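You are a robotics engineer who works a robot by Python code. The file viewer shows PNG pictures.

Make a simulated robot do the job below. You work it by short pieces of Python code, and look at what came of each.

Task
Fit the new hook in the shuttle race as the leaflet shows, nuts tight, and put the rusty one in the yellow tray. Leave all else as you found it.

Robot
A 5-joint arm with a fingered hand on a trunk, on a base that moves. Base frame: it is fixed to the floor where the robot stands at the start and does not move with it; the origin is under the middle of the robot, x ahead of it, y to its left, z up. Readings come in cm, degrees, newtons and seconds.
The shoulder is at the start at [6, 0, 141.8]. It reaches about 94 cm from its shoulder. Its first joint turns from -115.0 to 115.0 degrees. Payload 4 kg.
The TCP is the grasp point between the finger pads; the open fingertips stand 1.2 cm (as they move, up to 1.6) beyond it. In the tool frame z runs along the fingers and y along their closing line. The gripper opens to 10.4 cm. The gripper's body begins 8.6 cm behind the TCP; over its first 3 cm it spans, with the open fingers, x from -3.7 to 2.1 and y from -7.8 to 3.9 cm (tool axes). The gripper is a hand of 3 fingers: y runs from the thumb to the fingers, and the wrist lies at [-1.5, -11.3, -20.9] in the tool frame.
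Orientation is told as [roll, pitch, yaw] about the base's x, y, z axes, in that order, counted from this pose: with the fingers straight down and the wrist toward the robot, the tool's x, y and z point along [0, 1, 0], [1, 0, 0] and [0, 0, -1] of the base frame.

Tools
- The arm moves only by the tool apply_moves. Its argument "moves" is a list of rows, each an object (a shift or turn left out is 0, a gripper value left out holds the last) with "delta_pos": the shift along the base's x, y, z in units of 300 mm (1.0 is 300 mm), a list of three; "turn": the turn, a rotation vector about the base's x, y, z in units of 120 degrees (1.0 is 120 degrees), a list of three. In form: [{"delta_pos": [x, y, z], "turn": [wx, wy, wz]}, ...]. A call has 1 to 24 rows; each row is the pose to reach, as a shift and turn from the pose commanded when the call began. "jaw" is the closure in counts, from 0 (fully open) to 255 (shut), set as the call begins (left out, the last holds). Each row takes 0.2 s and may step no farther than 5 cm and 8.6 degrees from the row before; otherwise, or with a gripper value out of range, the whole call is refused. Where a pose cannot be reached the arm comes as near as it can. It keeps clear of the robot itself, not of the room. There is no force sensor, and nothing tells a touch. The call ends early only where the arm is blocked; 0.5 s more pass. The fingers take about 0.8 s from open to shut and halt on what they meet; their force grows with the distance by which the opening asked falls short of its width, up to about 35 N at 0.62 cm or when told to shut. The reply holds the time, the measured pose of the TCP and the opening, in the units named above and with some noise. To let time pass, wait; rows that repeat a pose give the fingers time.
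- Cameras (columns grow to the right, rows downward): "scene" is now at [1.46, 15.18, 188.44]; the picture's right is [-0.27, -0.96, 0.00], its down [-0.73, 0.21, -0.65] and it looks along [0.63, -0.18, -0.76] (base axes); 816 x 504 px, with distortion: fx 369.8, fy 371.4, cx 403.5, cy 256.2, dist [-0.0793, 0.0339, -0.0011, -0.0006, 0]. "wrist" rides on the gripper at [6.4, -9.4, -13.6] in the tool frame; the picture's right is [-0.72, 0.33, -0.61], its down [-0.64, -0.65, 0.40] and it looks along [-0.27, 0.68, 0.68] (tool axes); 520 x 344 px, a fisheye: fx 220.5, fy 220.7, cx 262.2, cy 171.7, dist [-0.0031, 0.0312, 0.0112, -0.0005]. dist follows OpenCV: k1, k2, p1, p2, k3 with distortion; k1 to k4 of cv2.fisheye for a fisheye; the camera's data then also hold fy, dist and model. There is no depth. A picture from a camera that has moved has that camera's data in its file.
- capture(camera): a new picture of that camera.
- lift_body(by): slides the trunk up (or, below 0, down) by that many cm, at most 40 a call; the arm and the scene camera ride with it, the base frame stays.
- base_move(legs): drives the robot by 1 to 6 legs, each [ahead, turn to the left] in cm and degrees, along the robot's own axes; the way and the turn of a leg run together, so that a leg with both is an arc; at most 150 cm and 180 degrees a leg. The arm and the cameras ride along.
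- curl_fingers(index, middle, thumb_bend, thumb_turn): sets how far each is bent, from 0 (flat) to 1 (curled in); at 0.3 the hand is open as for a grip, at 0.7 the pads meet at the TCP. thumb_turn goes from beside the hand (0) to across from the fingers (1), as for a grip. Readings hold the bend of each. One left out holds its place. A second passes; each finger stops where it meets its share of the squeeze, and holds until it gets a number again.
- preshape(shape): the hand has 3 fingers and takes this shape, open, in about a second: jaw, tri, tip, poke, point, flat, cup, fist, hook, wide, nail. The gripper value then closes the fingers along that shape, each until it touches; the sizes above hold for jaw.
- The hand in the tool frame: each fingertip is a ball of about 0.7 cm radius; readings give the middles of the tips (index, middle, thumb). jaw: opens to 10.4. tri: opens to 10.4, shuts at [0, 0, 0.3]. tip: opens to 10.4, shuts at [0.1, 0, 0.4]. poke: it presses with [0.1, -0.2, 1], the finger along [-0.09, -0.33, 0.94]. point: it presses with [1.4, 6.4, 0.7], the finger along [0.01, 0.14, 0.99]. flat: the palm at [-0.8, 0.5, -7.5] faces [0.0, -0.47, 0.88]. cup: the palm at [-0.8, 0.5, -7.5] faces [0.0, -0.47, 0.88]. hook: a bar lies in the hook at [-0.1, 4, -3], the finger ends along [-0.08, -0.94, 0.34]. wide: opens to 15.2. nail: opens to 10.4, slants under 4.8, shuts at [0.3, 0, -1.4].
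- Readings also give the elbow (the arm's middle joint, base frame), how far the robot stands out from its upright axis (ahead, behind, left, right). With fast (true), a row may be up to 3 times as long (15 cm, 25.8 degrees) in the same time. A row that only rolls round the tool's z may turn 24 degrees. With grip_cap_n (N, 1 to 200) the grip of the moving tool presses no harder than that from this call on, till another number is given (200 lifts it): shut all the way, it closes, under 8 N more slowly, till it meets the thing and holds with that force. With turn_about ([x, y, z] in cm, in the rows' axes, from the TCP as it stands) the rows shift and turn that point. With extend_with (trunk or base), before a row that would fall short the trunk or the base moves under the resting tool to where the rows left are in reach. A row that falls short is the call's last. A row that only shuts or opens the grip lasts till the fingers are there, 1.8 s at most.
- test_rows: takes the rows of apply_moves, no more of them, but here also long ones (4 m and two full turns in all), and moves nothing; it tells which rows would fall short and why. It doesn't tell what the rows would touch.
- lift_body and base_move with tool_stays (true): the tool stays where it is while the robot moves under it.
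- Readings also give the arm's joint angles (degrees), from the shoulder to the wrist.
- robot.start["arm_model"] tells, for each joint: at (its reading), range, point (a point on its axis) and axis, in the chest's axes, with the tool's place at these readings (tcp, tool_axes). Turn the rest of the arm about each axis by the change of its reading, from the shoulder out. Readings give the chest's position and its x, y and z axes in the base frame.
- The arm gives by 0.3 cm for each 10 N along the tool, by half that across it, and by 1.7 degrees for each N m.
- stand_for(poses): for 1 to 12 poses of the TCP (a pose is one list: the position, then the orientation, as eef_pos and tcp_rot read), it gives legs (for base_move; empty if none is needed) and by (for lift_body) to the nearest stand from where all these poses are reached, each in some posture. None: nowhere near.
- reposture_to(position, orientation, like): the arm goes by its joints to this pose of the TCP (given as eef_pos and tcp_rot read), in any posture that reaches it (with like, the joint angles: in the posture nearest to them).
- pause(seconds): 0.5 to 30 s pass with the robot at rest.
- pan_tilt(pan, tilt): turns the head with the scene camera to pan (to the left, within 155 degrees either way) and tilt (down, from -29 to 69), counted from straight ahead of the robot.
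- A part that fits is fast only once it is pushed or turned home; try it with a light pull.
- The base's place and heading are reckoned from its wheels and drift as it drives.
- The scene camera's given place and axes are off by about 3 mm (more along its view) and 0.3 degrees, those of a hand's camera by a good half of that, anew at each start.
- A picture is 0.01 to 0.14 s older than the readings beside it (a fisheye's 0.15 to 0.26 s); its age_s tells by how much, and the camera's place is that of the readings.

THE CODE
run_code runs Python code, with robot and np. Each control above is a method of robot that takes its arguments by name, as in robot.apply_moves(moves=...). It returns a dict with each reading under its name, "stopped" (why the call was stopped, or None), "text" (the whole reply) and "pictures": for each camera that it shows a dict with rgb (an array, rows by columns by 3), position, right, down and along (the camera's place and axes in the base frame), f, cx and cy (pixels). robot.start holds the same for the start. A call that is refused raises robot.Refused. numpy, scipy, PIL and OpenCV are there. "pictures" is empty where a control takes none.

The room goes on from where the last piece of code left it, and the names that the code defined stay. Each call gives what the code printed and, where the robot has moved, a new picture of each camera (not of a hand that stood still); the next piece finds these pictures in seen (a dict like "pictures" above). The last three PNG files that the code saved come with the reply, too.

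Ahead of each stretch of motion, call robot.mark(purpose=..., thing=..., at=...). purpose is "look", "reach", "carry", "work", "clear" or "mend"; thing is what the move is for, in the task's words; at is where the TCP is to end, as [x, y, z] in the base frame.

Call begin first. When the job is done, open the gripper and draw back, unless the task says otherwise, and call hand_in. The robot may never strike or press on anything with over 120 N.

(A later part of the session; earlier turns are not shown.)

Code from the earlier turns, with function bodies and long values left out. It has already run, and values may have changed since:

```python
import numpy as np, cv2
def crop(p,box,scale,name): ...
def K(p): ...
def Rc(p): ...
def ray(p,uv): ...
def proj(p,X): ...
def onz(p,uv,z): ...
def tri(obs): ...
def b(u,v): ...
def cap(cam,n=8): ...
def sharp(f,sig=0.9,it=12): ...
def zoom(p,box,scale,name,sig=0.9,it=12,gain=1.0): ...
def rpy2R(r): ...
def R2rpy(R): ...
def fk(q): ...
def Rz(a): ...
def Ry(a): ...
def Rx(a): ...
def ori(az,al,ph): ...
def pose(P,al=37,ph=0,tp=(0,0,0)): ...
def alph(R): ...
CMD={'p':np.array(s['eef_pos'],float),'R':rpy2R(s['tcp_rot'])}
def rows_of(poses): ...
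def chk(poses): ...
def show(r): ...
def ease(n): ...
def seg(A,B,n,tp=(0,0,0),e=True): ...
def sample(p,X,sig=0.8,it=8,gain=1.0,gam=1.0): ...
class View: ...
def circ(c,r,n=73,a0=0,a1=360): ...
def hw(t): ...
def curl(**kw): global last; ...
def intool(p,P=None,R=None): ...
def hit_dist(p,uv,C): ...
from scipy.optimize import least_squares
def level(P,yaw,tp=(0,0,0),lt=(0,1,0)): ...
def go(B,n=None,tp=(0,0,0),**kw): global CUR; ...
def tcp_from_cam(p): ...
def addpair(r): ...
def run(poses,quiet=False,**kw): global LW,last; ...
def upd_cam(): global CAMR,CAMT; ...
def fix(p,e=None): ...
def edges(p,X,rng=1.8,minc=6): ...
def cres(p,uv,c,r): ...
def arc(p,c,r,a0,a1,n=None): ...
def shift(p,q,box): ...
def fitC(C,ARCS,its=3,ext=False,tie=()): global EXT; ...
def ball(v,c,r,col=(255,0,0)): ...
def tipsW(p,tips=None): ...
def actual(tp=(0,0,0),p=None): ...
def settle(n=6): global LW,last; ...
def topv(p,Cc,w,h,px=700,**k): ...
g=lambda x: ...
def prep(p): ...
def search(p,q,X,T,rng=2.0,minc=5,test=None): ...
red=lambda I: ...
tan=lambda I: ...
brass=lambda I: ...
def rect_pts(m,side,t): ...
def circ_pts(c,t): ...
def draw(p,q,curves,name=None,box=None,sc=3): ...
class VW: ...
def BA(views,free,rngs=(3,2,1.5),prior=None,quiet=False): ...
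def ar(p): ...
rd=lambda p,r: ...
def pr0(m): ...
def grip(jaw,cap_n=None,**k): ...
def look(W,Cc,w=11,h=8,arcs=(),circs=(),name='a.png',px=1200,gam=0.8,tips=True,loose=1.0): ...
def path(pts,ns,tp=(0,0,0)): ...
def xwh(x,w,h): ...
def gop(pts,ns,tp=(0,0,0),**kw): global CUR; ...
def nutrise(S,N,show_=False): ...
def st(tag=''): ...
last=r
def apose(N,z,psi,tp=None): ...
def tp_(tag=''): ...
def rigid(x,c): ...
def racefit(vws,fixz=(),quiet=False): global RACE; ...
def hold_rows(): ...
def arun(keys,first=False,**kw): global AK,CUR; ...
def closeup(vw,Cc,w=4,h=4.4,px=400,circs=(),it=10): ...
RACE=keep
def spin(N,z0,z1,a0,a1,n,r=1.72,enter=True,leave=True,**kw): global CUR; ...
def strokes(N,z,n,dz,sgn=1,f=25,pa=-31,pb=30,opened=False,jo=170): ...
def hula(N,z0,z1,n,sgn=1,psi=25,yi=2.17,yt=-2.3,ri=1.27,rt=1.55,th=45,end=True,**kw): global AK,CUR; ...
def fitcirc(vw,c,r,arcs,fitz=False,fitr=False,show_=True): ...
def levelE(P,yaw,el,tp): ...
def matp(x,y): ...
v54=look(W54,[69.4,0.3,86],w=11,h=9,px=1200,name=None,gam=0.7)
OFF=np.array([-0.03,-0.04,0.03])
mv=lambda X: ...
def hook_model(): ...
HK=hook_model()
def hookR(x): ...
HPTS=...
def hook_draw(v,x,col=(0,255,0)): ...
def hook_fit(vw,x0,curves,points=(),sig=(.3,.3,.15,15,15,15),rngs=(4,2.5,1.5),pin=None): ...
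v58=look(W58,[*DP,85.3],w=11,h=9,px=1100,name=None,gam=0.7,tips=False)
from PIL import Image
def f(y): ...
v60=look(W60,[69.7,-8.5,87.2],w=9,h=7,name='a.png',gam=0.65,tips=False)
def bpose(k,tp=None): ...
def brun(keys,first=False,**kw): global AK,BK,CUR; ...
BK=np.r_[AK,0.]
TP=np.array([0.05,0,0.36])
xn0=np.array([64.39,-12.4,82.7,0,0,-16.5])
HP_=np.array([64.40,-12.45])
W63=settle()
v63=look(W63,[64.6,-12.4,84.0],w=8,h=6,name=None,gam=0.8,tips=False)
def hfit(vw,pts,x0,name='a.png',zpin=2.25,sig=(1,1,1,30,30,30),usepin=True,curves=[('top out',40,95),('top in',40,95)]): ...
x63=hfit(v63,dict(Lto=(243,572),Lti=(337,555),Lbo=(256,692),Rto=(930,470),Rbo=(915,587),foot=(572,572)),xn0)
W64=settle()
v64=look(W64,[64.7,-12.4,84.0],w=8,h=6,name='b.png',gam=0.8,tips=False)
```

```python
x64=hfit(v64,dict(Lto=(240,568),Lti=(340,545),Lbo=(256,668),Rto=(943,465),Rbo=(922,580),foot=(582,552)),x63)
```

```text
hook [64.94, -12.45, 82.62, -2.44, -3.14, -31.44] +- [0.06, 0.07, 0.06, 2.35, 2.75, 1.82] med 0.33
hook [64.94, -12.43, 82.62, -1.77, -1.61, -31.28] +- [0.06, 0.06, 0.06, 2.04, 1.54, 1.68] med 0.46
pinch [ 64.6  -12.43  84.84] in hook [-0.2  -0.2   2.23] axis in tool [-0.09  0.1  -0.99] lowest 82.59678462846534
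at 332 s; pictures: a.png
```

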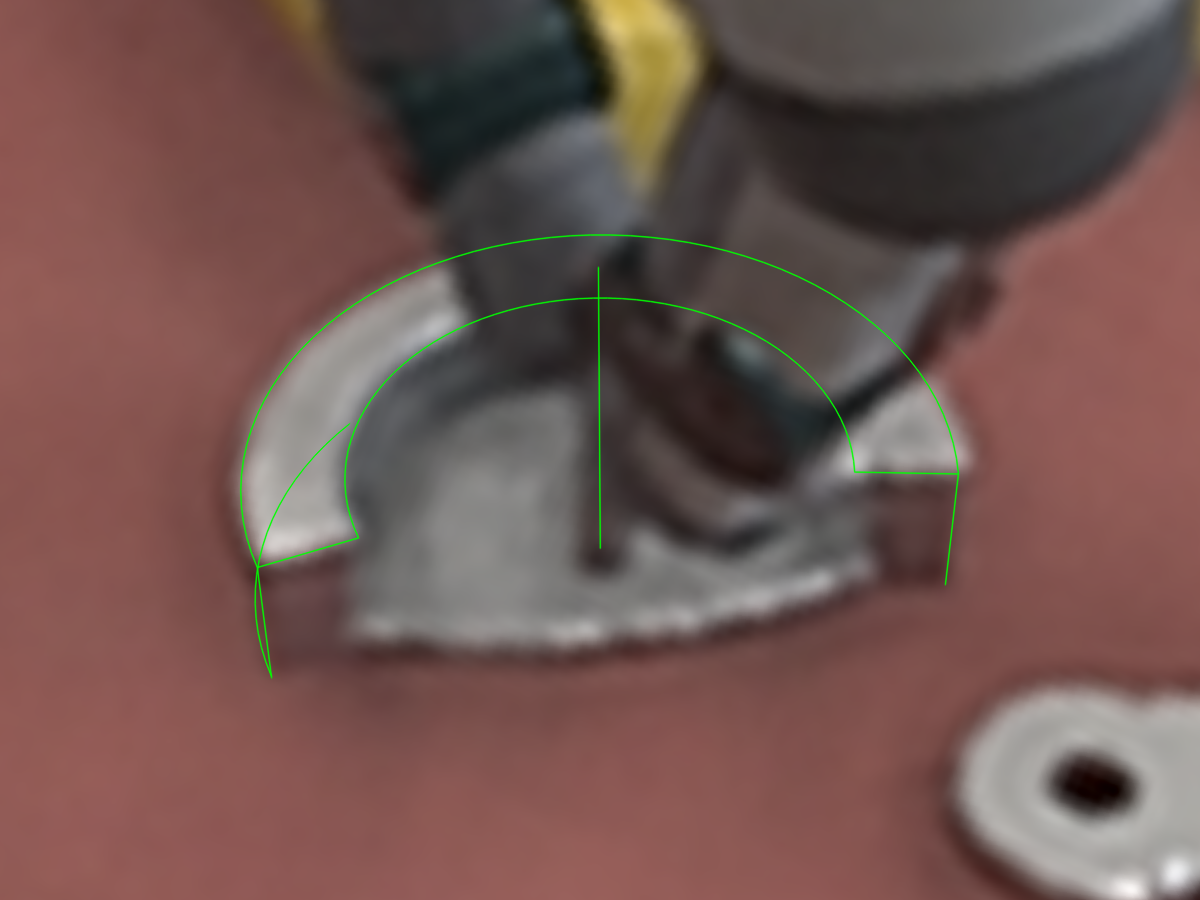

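```python
pts64=dict(Lto=(240,568),Lti=(340,545),Lbo=(256,668),Rto=(943,465),Rbo=(922,580),foot=(582,552))
x64b=hfit(v64,pts64,[64.9,-12.4,82.7,0,0,-31],sig=(1,1,.02,1,1,30),usepin=False)
P64,R64=v64.tool();HIN=R64.T@(x64b[:3]-P64);HINR=R64.T@hookR(x64b);print('hook in tool',HIN)
def hook_at(k,off=None):
    P,o=bpose(k);p,R=pose(P,*o,TP);p=p+(OFF if off is None else off);Rh=R@HINR
    return p+R@HIN,np.degrees(np.arctan2(Rh[1,0],Rh[0,0])),Rh[:,2]
k=np.array([69.0,0.2,88.3,5.8,7.5])
for i in range(3):
    h=hook_at(k);k[:3]+=np.array([69.39,0.29,86.1])-h[0]
print(k,hook_at(k))
robot.mark(purpose="carry",thing="new hook",at=[k[0],k[1],k[2]+.35])
brun([(HP_+[0.1,0.3],89.0,5.8,7.5,4),((66.3,-7.5),90.6,5.8,7.5,3),(k[:2]+[-0.2,-0.8],90.5,5.8,7.5,4),(k[:2],k[2],5.8,7.5,3)])
W65=settle();tp_()
v65=look(W65,[69.4,0.3,86.3],w=10,h=7.5,name='b.png',gam=0.8,tips=False)
```

```text
hook [64.84, -12.36, 82.7, -0.24, -0.15, -30.53] +- [0.03, 0.03, 0.02, 0.93, 0.93, 1.21] med 0.32
hook [64.86, -12.36, 82.7, -0.46, -0.33, -30.57] +- [0.03, 0.03, 0.02, 0.9, 0.78, 1.13] med 0.41
pinch [ 64.6  -12.43  84.84] in hook [-0.17 -0.2   2.14] axis in tool [-0.11  0.13 -0.99] lowest 82.70800118864656
hook in tool [0.42 0.07 2.52]
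[69.06  0.14 88.26  5.8   7.5 ] (array([69.39,  0.29, 86.1 ]), np.float64(-15.882132046413739), array([-0.  ,  0.01,  1.  ]))
t 334.8 stopped None pos [68.91, 0.13, 88.53] rot [-6.7, -7.7, 6.9] open 0.04 tips [[0.12, 0.9, 0.39], [-0.86, -0.42, -5.36], [0.01, -0.69, 0.39]] bend [0.68, 0.97, 0.7, 1.0] q [0.9, 44.7, 0.0, 121.0, 0.0, -30.9, -9.4]
  cmd [69.04  0.16 88.59] [-6.78 -7.45  6.88] err [-0.13 -0.03 -0.06] [ 0.11 -0.24  0.03]
  by camera [69.03  0.17 88.49] err [-0.01  0.01 -0.1 ] [ 0.09 -0.16 -0.1 ]
 open 0.04 [[0.12, 0.9, 0.39], [0.01, -0.69, 0.39]] pos err [-0.16 -0.02 -0.03] rot err [ 0.11 -0.24 -0.07]
tool [69.03  0.17 88.57] [-6.71 -7.68  6.78] d [ 0.09  0.01  0.03 -0.01 -0.01 -0.01] off cmd [-0.01  0.01 -0.02] rms 0.16
at 335 s; pictures: scene, wrist, a.png, b.png
```

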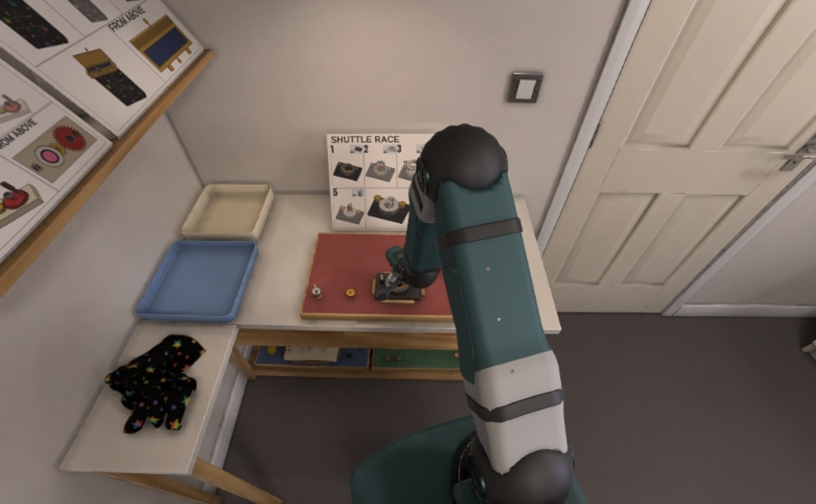

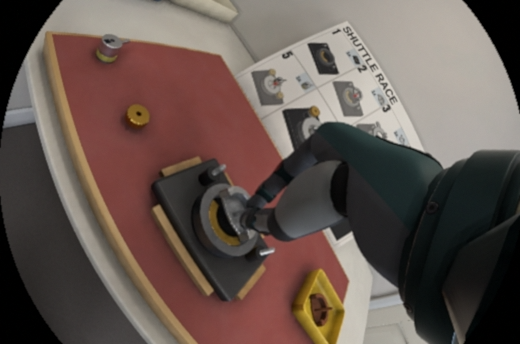

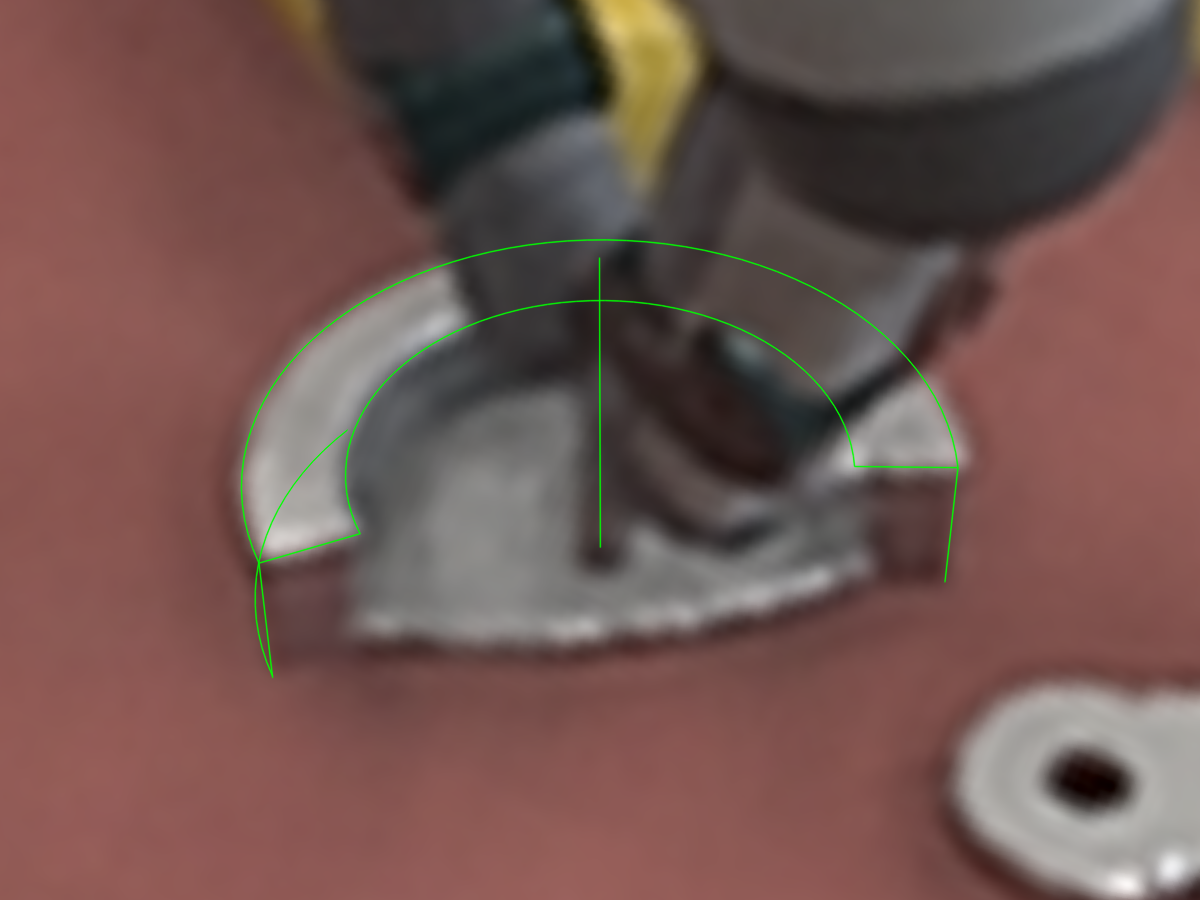

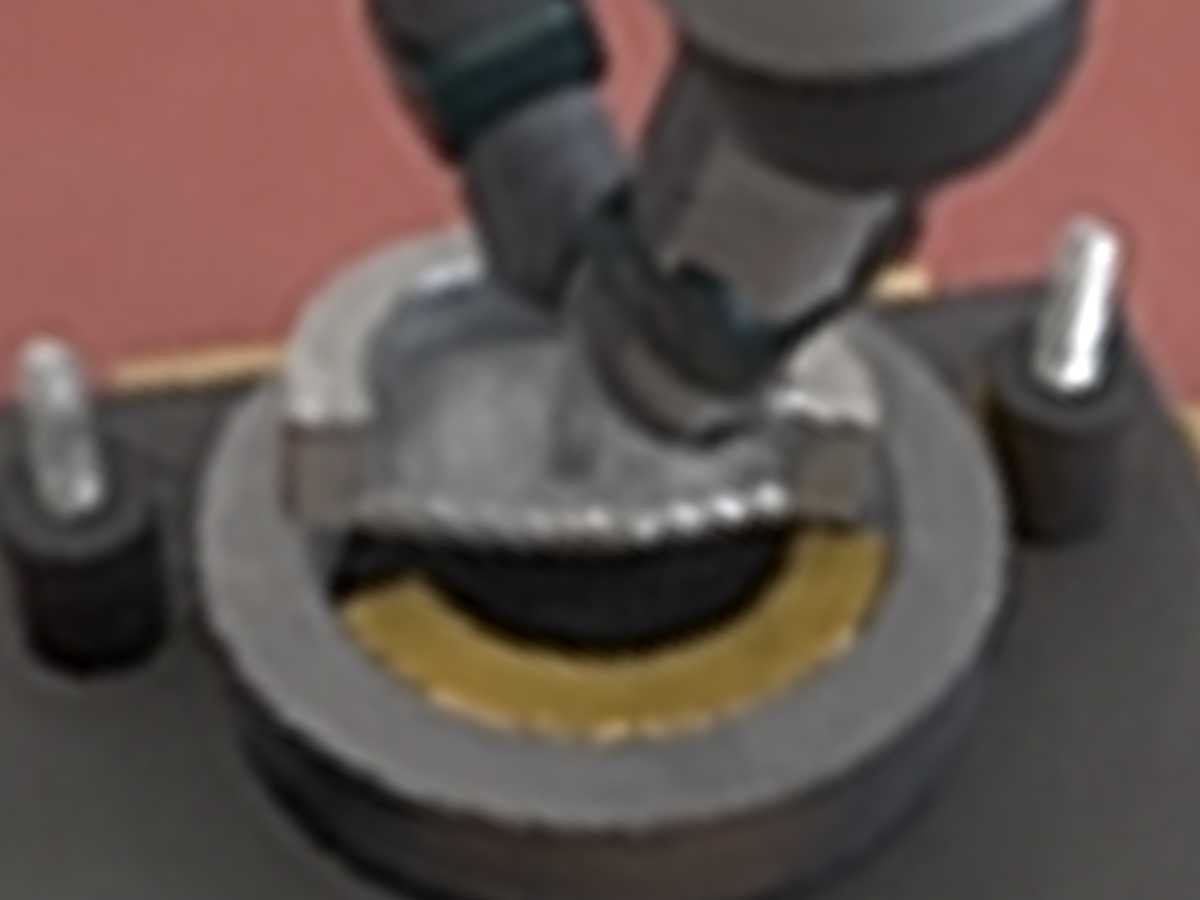

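```python
P65,R65=v65.tool();xp=P65+R65@HIN;print('pred',xp)
pts65=dict(Lto=(285,428),Lti=(372,425),Lbo=(290,527),Rto=(878,428),Rbo=(858,525),foot=(573,460))
x65=hfit(v65,pts65,[*xp,0,0,-16],sig=(1,1,.05,5,5,30),usepin=False,name='c.png')
print(RACE)
v=View(v65.pic(),[69.4,0.3,86.3],10,h=7.5,px=1200,gam=0.8);hook_draw(v,x65)
for r_,z_ in [(3.39,85.73),(2.48,85.73)]: v.line(circ([69.39,0.29,z_],r_),(255,0,0))
v.save('a.png')
```

```text
pred [69.42  0.34 86.05]
hook [69.36, 0.57, 86.05, 3.36, -0.89, -23.16] +- [0.06, 0.04, 0.05, 2.07, 2.32, 2.0] med 0.28
hook [69.37, 0.61, 86.06, 4.96, -0.27, -21.64] +- [0.06, 0.04, 0.05, 1.7, 1.4, 1.69] med 0.35
pinch [69.19  0.21 88.19] in hook [-0.08 -0.26  2.15] axis in tool [-0.2   0.12 -0.97] lowest 85.87409622844442
[0.14 0.04 1.37 0.31 0.2 ]
at 335 s; pictures: c.png, a.png
```

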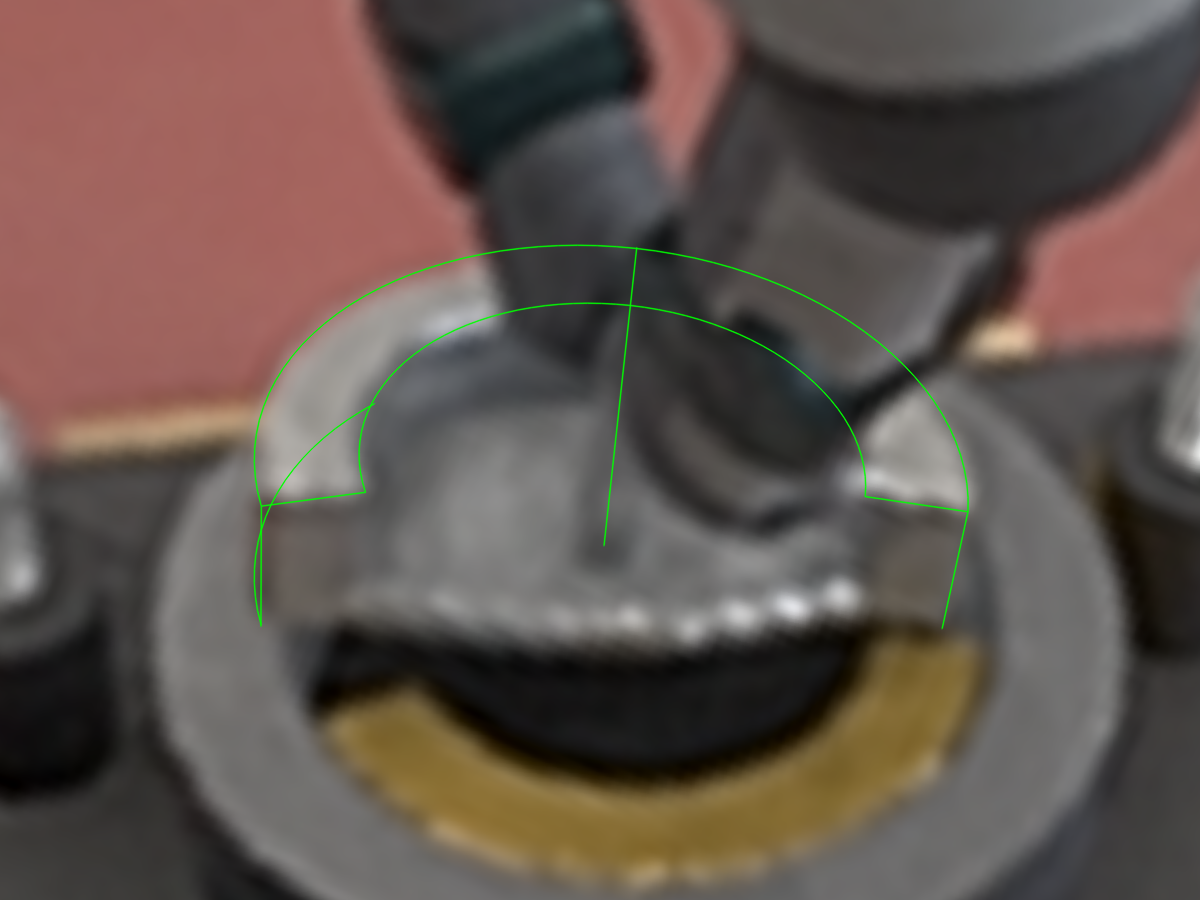

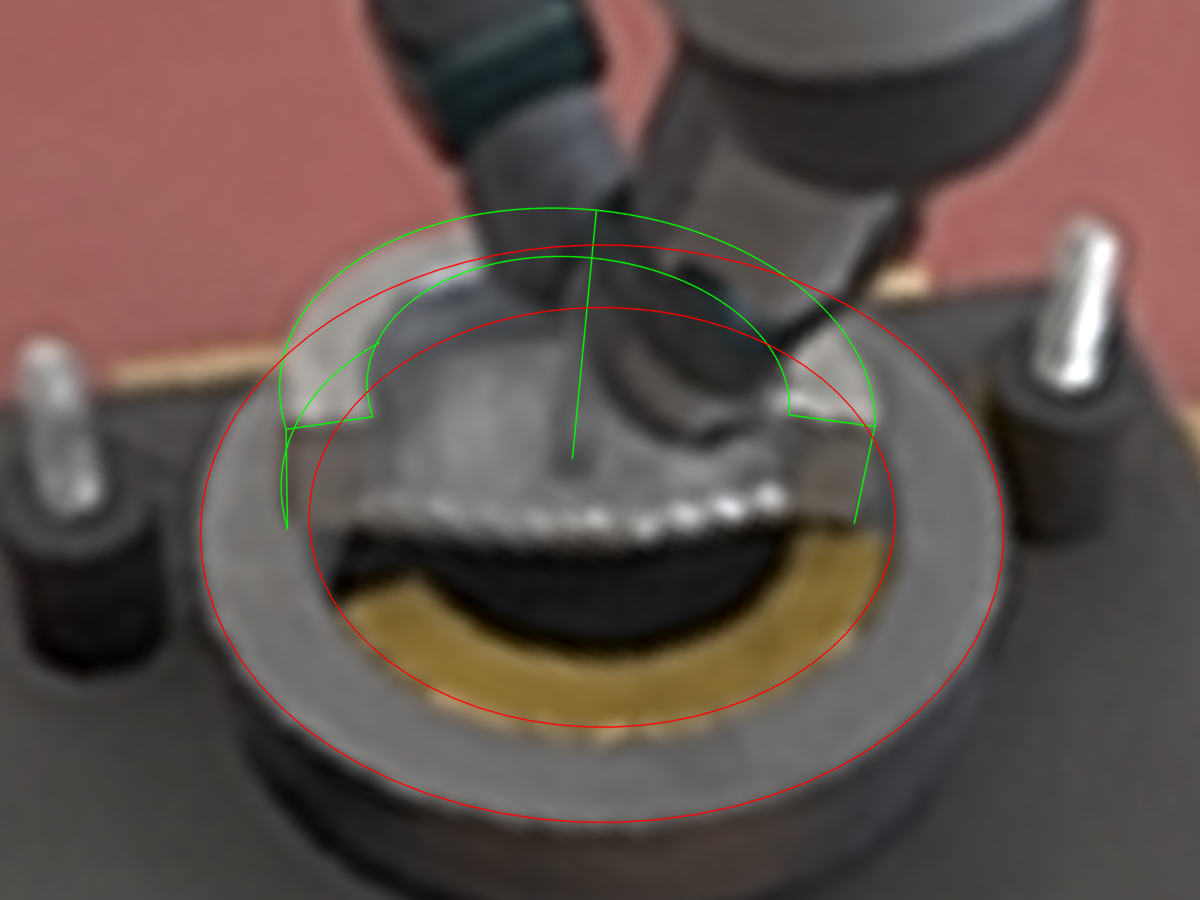

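```python
x65m=np.array([69.37,0.59,86.05,4.4,-0.5,-22.2])
HIN=R65.T@(x65m[:3]-P65);HINR=R65.T@hookR(x65m);off=P65-CMD['p']
def solve_k(target,yaw,k0,off):
    def f(k):
        h,y,a=hook_at(k,off);return np.r_[(h-target)*10,(y-yaw)*0.5,a[:2]*57.3*0.35]
    o=least_squares(f,k0,diff_step=1e-4);return o.x
k=solve_k(np.array([69.38,0.29,85.95]),-16.5,BK,off);print(k,hook_at(k,off))
robot.mark(purpose="carry",thing="new hook",at=[k[0],k[1],k[2]+.35])
brun([(k[:2],k[2],k[3],k[4],2)])
W66=settle();tp_()
v66=look(W66,[69.4,0.3,86.3],w=10,h=7.5,name='b.png',gam=0.8,tips=False)
P66,R66=v66.tool();Rh=R66@HINR;a=Rh[:,2]
xp=np.r_[P66+R66@HIN,-np.degrees(a[1]),np.degrees(a[0]),np.degrees(np.arctan2(Rh[1,0],Rh[0,0]))];print(xp)
v=View(v66.pic(),[69.4,0.3,86.3],10,h=7.5,px=1200,gam=0.8);hook_draw(v,xp);v.save('a.png')
```

```text
[69.11  0.   88.19 11.43  6.63] (array([69.38,  0.29, 85.95]), np.float64(-16.765060301978004), array([0.  , 0.01, 1.  ]))
t 336.1 stopped None pos [68.93, -0.12, 88.64] rot [-12.0, -6.6, 12.9] open 0.04 tips [[0.12, 0.9, 0.39], [-0.86, -0.42, -5.36], [0.01, -0.69, 0.39]] bend [0.68, 0.97, 0.7, 1.0] q [0.5, 44.7, 0.0, 120.6, 0.0, -30.3, -16.8]
  cmd [69.1   0.06 88.52] [-11.66  -6.5   12.82] err [-0.17 -0.18  0.12] [-0.3  -0.17  0.04]
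  by camera [68.93 -0.09 88.63] err [-0.17 -0.14  0.11] [-0.25 -0.14  0.14]
 open 0.04 [[0.12, 0.9, 0.39], [0.01, -0.69, 0.39]] pos err [-0.16 -0.17  0.11] rot err [-0.21 -0.15  0.05]
tool [69.12 -0.01 88.57] [-11.91  -6.61  12.92] d [ 0.18  0.08 -0.06 -0.01 -0.02 -0.  ] off cmd [ 0.02 -0.07  0.05] rms 0.17
[ 69.42   0.2   86.02  -0.84  -0.16 -16.7 ]
at 337 s; pictures: scene, wrist, b.png, a.png
```

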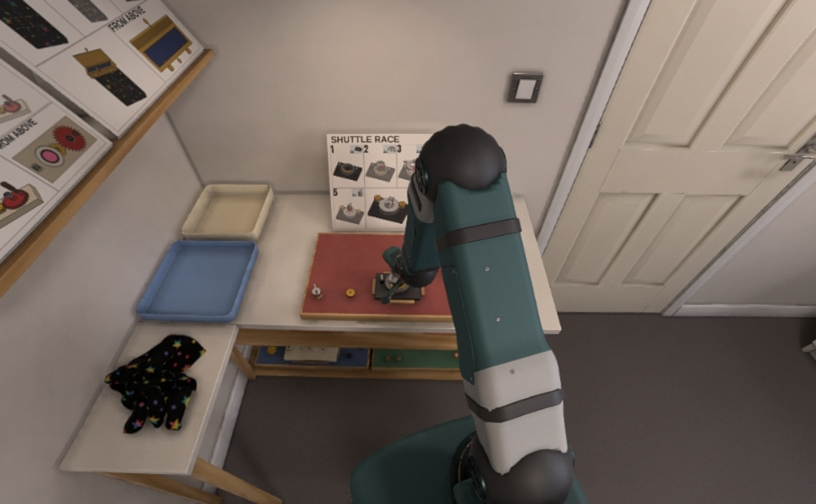

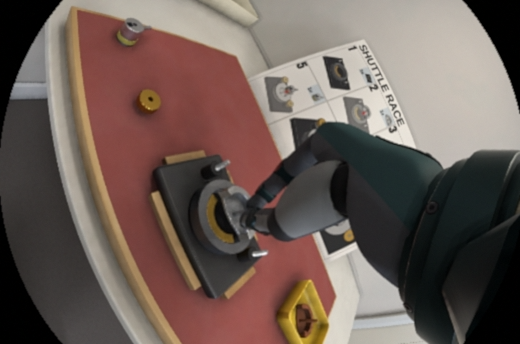

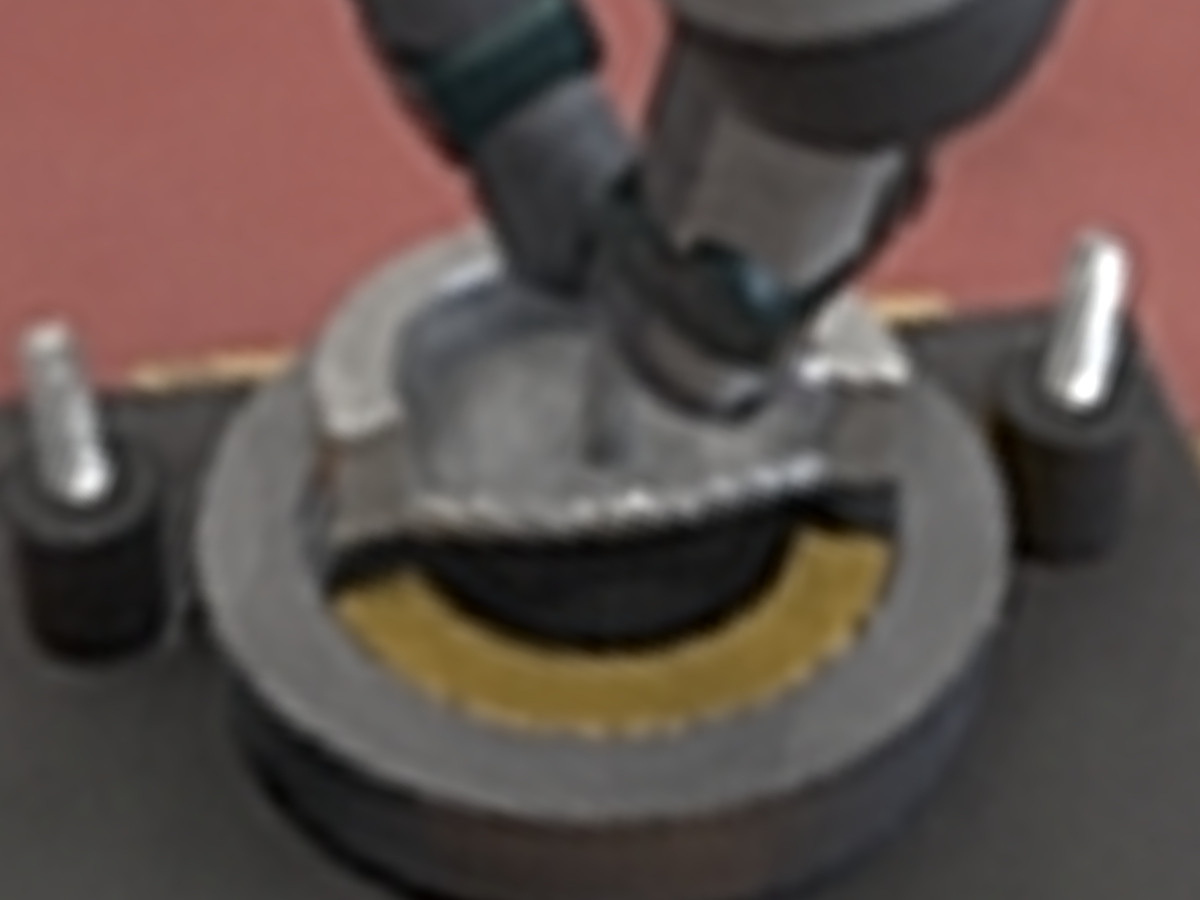

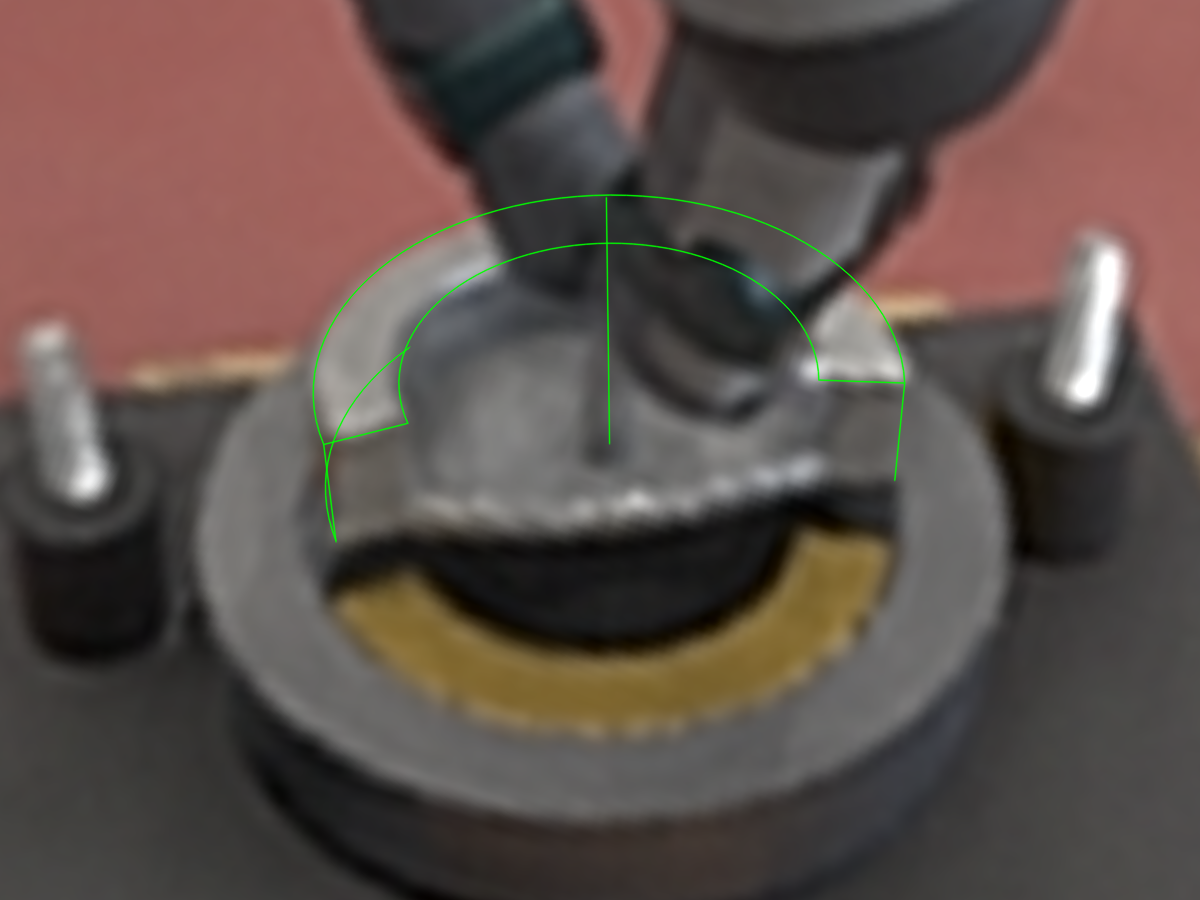

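```python
robot.mark(purpose="carry",thing="new hook",at=[69.05,0.14,87.0])
N2=BK[:2]+[-0.05,0.08];z0=BK[2]
brun([(N2,z0-0.12,BK[3],BK[4],1),(N2,z0-0.85,BK[3],BK[4],3)])
def predshow(W,name='a.png'):
    vw=look(W,[69.4,0.3,86.0],w=10,h=7.5,name='b.png',gam=0.8,tips=False)
    P,R=vw.tool();Rh=R@HINR;a=Rh[:,2]
    xp=np.r_[P+R@HIN,-np.degrees(a[1]),np.degrees(a[0]),np.degrees(np.arctan2(Rh[1,0],Rh[0,0]))];print(xp)
    v=View(vw.pic(),[69.4,0.3,86.0],10,h=7.5,px=1200,gam=0.8);hook_draw(v,xp);v.save(name);return vw
W67=settle();tp_();v67=predshow(W67)
```

```text
t 337.7 stopped None pos [69.11, 0.11, 87.75] rot [-11.9, -6.6, 12.9] open 0.04 tips [[0.12, 0.9, 0.39], [-0.86, -0.42, -5.36], [0.03, -0.7, 0.35]] bend [0.68, 0.97, 0.7, 1.0] q [0.4, 46.1, 0.0, 120.2, 0.0, -31.2, -16.7]
  cmd [69.05  0.14 87.67] [-11.66  -6.5   12.91] err [ 0.06 -0.03  0.08] [-0.21 -0.15 -0.04]
  by camera [68.99 -0.03 87.66] err [-0.05 -0.17 -0.01] [-0.12 -0.19  0.06]
 open 0.04 [[0.12, 0.9, 0.39], [0.03, -0.7, 0.35]] pos err [ 0.05 -0.03  0.08] rot err [-0.21 -0.15 -0.04]
tool [69.09  0.09 87.71] [-11.84  -6.64  12.94] d [ 0.05  0.04  0.01  0.02 -0.   -0.  ] off cmd [ 0.04 -0.05  0.04] rms 0.17
[ 69.39   0.31  85.17  -0.76  -0.17 -16.67]
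at 338 s; pictures: scene, wrist, b.png, a.png
```

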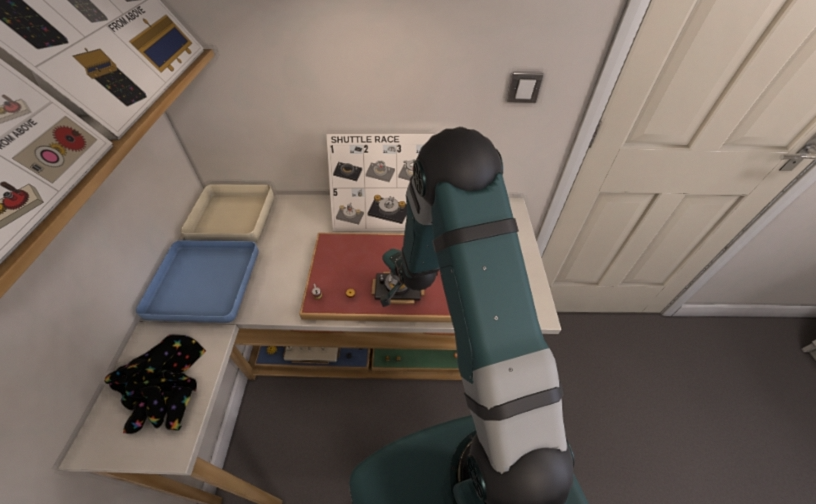

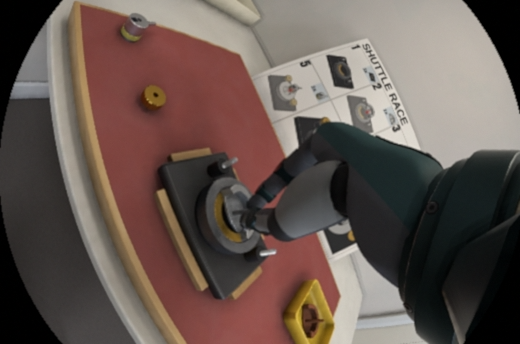

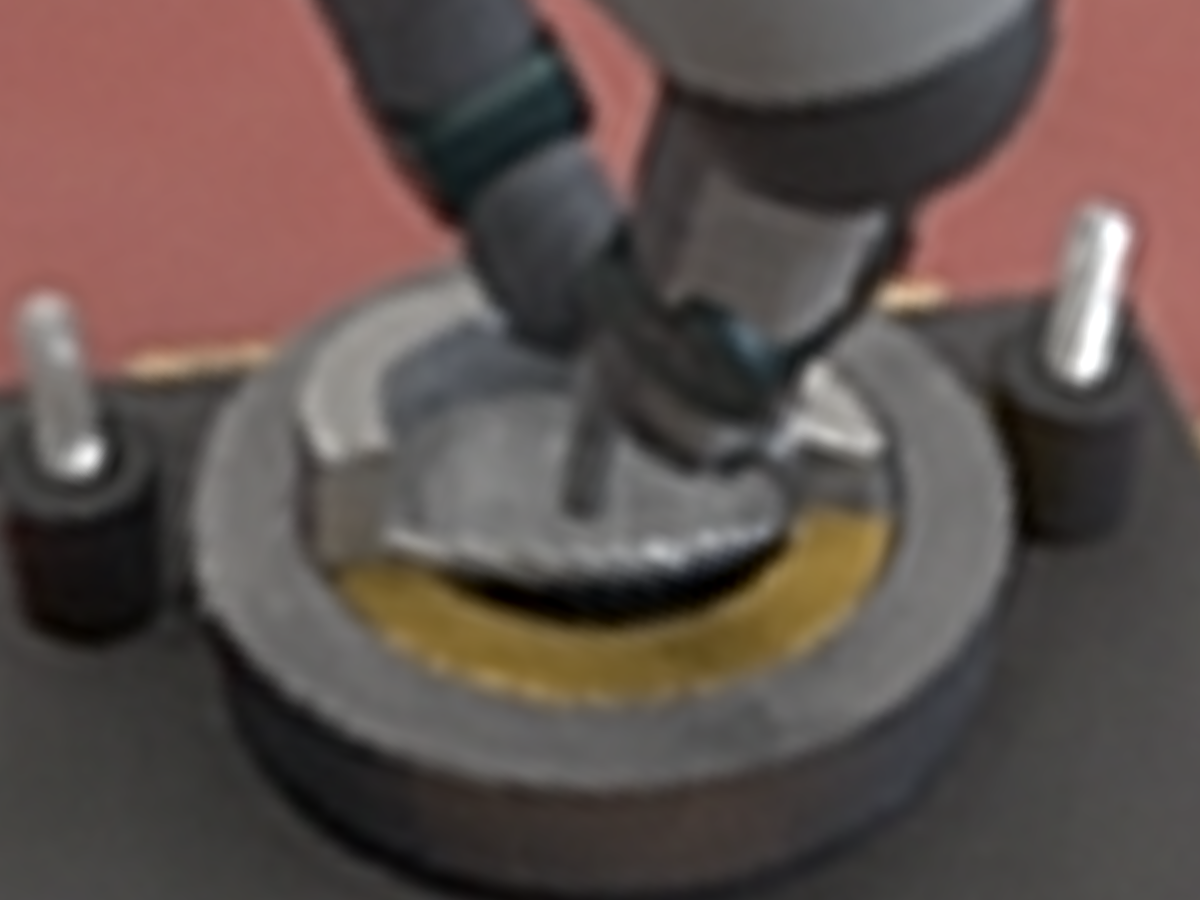

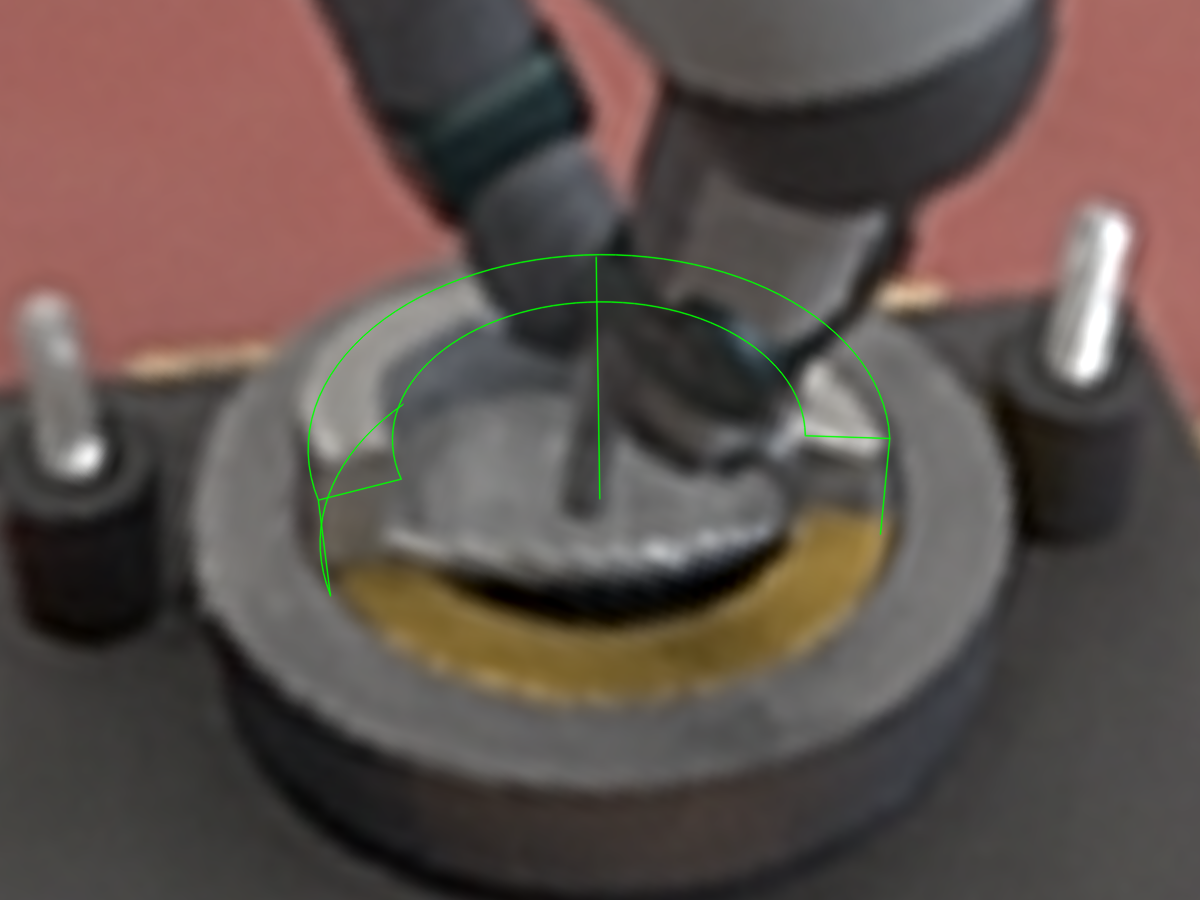

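```python
pts67=dict(Lto=(316,462),Lti=(390,447),Lbo=(322,568),Rto=(882,455),foot=(582,503))
x67=hfit(v67,pts67,[69.39,0.5,85.2,6,0,-17],sig=(1,1,.1,10,10,30),usepin=False,name='c.png')
Rh=hookR(x67)
for n in ['Lbo','Rbo']:
    X=Rh@HPTS[n]+x67[:3];d=X[:2]-[69.39,0.29];print(n,X,np.hypot(*d),np.degrees(np.arctan2(d[1],d[0])))
for a in (90,60,30,0,-45,-90):
    X=Rh@HK['bot out'](np.array([a*1.]))[0][0]+x67[:3];print(a,X,np.hypot(*(X[:2]-[69.39,0.29])))
Va=View(v67.pic(),[69.0,2.2,85.7],4,h=3.4,px=900,gam=0.7);Va.save('a.png')
Vb=View(v65.pic(),[69.0,2.2,85.7],4,h=3.4,px=900,gam=0.7);Vb.save('b.png')
```

```text
hook [69.41, 0.46, 85.17, 7.75, 3.58, -16.66] +- [0.12, 0.08, 0.1, 2.29, 3.62, 2.83] med 0.28
hook [69.46, 0.5, 85.18, 8.51, 2.14, -14.88] +- [0.11, 0.05, 0.09, 1.79, 1.57, 2.11] med 0.49
pinch [69.23  0.12 87.35] in hook [-0.28 -0.13  2.19] axis in tool [-0.35  0.12 -0.93] lowest 84.83915304338377
Lbo [69.58  2.86 85.53] 2.5739533005817496 85.6937854711774
Rbo [68.37 -1.62 84.91] 2.1610473233710374 -118.13668485010736
90 [70.08  2.78 85.52] 2.581913431370568
60 [71.15  2.17 85.39] 2.57506954071086
30 [71.76  1.12 85.21] 2.514186079082128
0 [71.76 -0.11 85.03] 2.407062894480378
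-45 [70.65 -1.55 84.85] 2.228989317580948
-90 [68.84 -1.79 84.88] 2.1554341939195854
at 338 s; pictures: c.png, a.png, b.png
```

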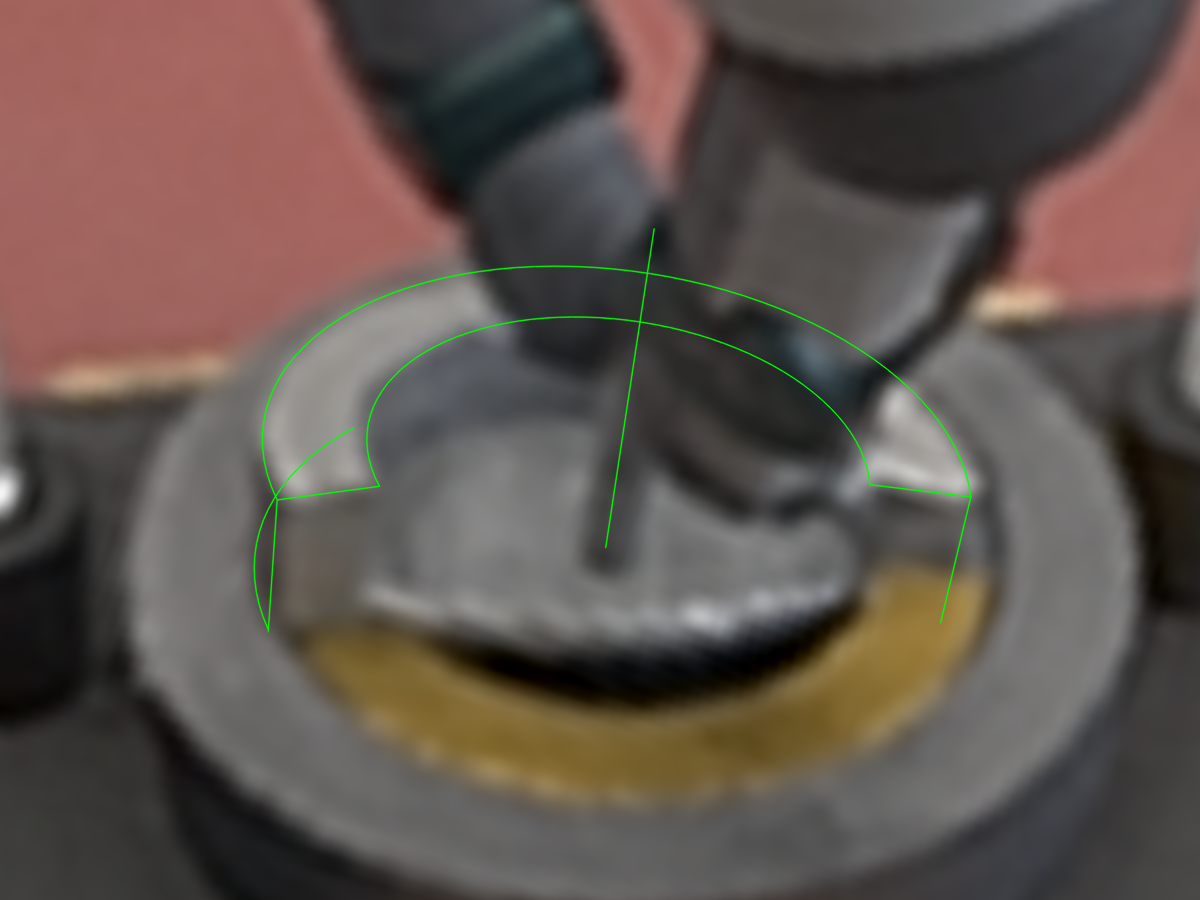

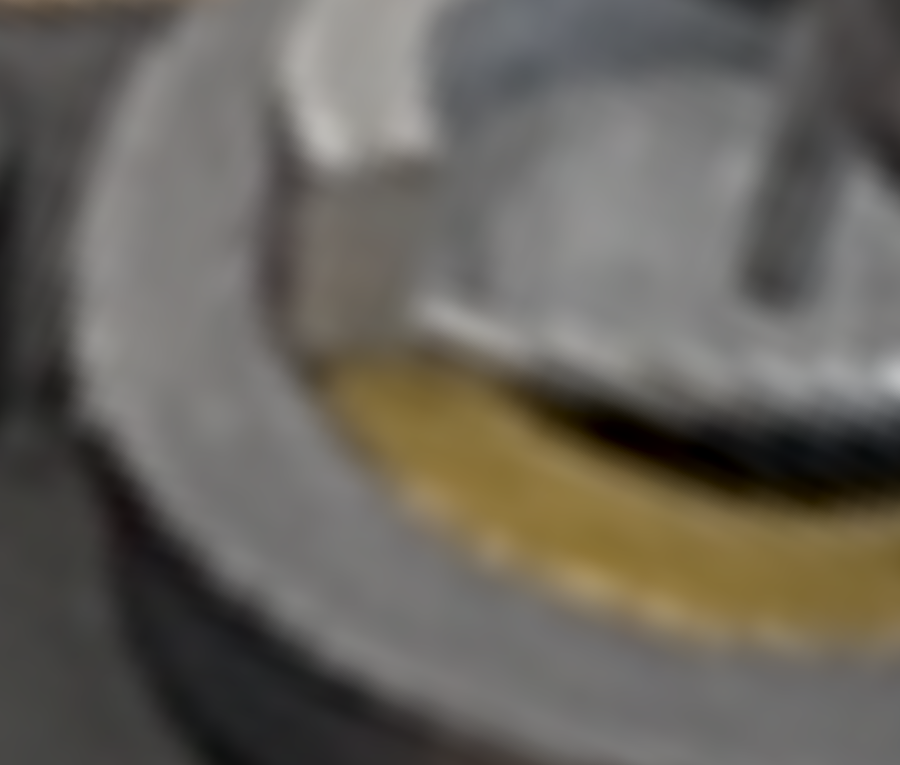

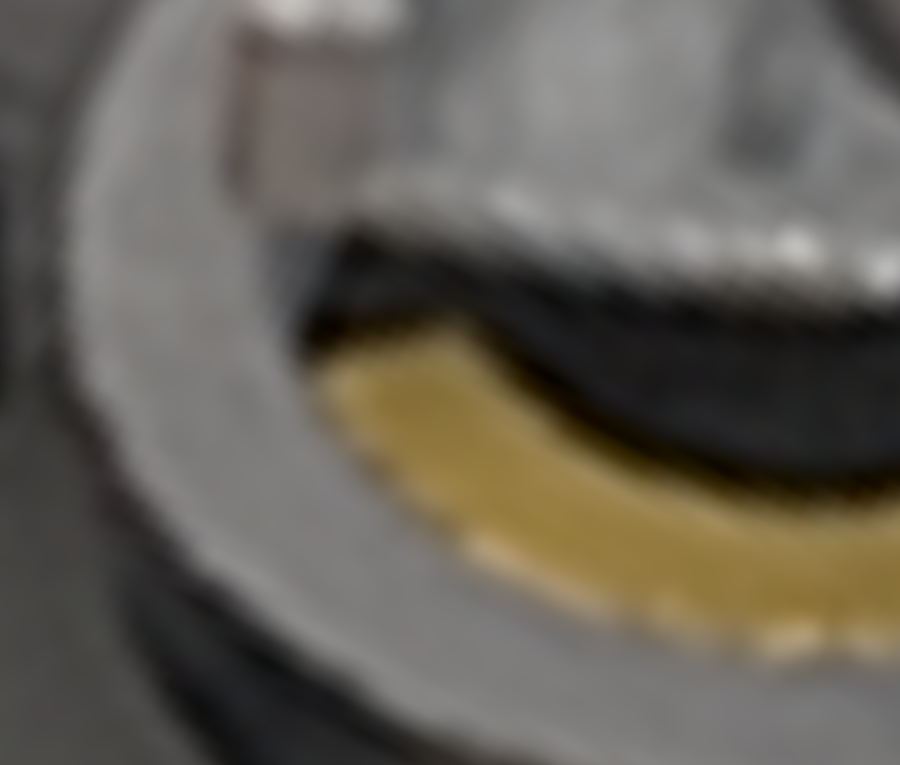

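```python
def top(vw,C,w=7,px=700,gam=0.7):
    return View(vw.pic(),C,w,h=w,px=px,mode='top',gam=gam)
ims=[]
for vw in (v60,v54,v67):
    v=top(vw,[69.39,0.29,85.57])
    for r_ in (1.7,2.39): v.line(circ([69.39,0.29,85.57],r_),(255,0,0))
    for a in (91,-123.7): v.line(np.array([[69.39,0.29,85.57],[69.39+2.5*np.cos(np.radians(a)),0.29+2.5*np.sin(np.radians(a)),85.57]]))
    v.save('t.png');ims.append(np.array(Image.open('t.png').convert('RGB')))
v=top(v58,[64.39,-12.4,83.0])
for r_ in (1.7,2.39): v.line(circ([64.39,-12.4,83.0],r_),(255,0,0))
for a in (91,-123.7): v.line(np.array([[64.39,-12.4,83.0],[64.39+2.5*np.cos(np.radians(a)),-12.4+2.5*np.sin(np.radians(a)),83.0]]))
v.save('t.png');ims.append(np.array(Image.open('t.png').convert('RGB')))
Image.fromarray(np.vstack([np.hstack(ims[:2]),np.hstack(ims[2:])])).save('a.png')
```

```text
at 338 s; pictures: t.png, a.png
```

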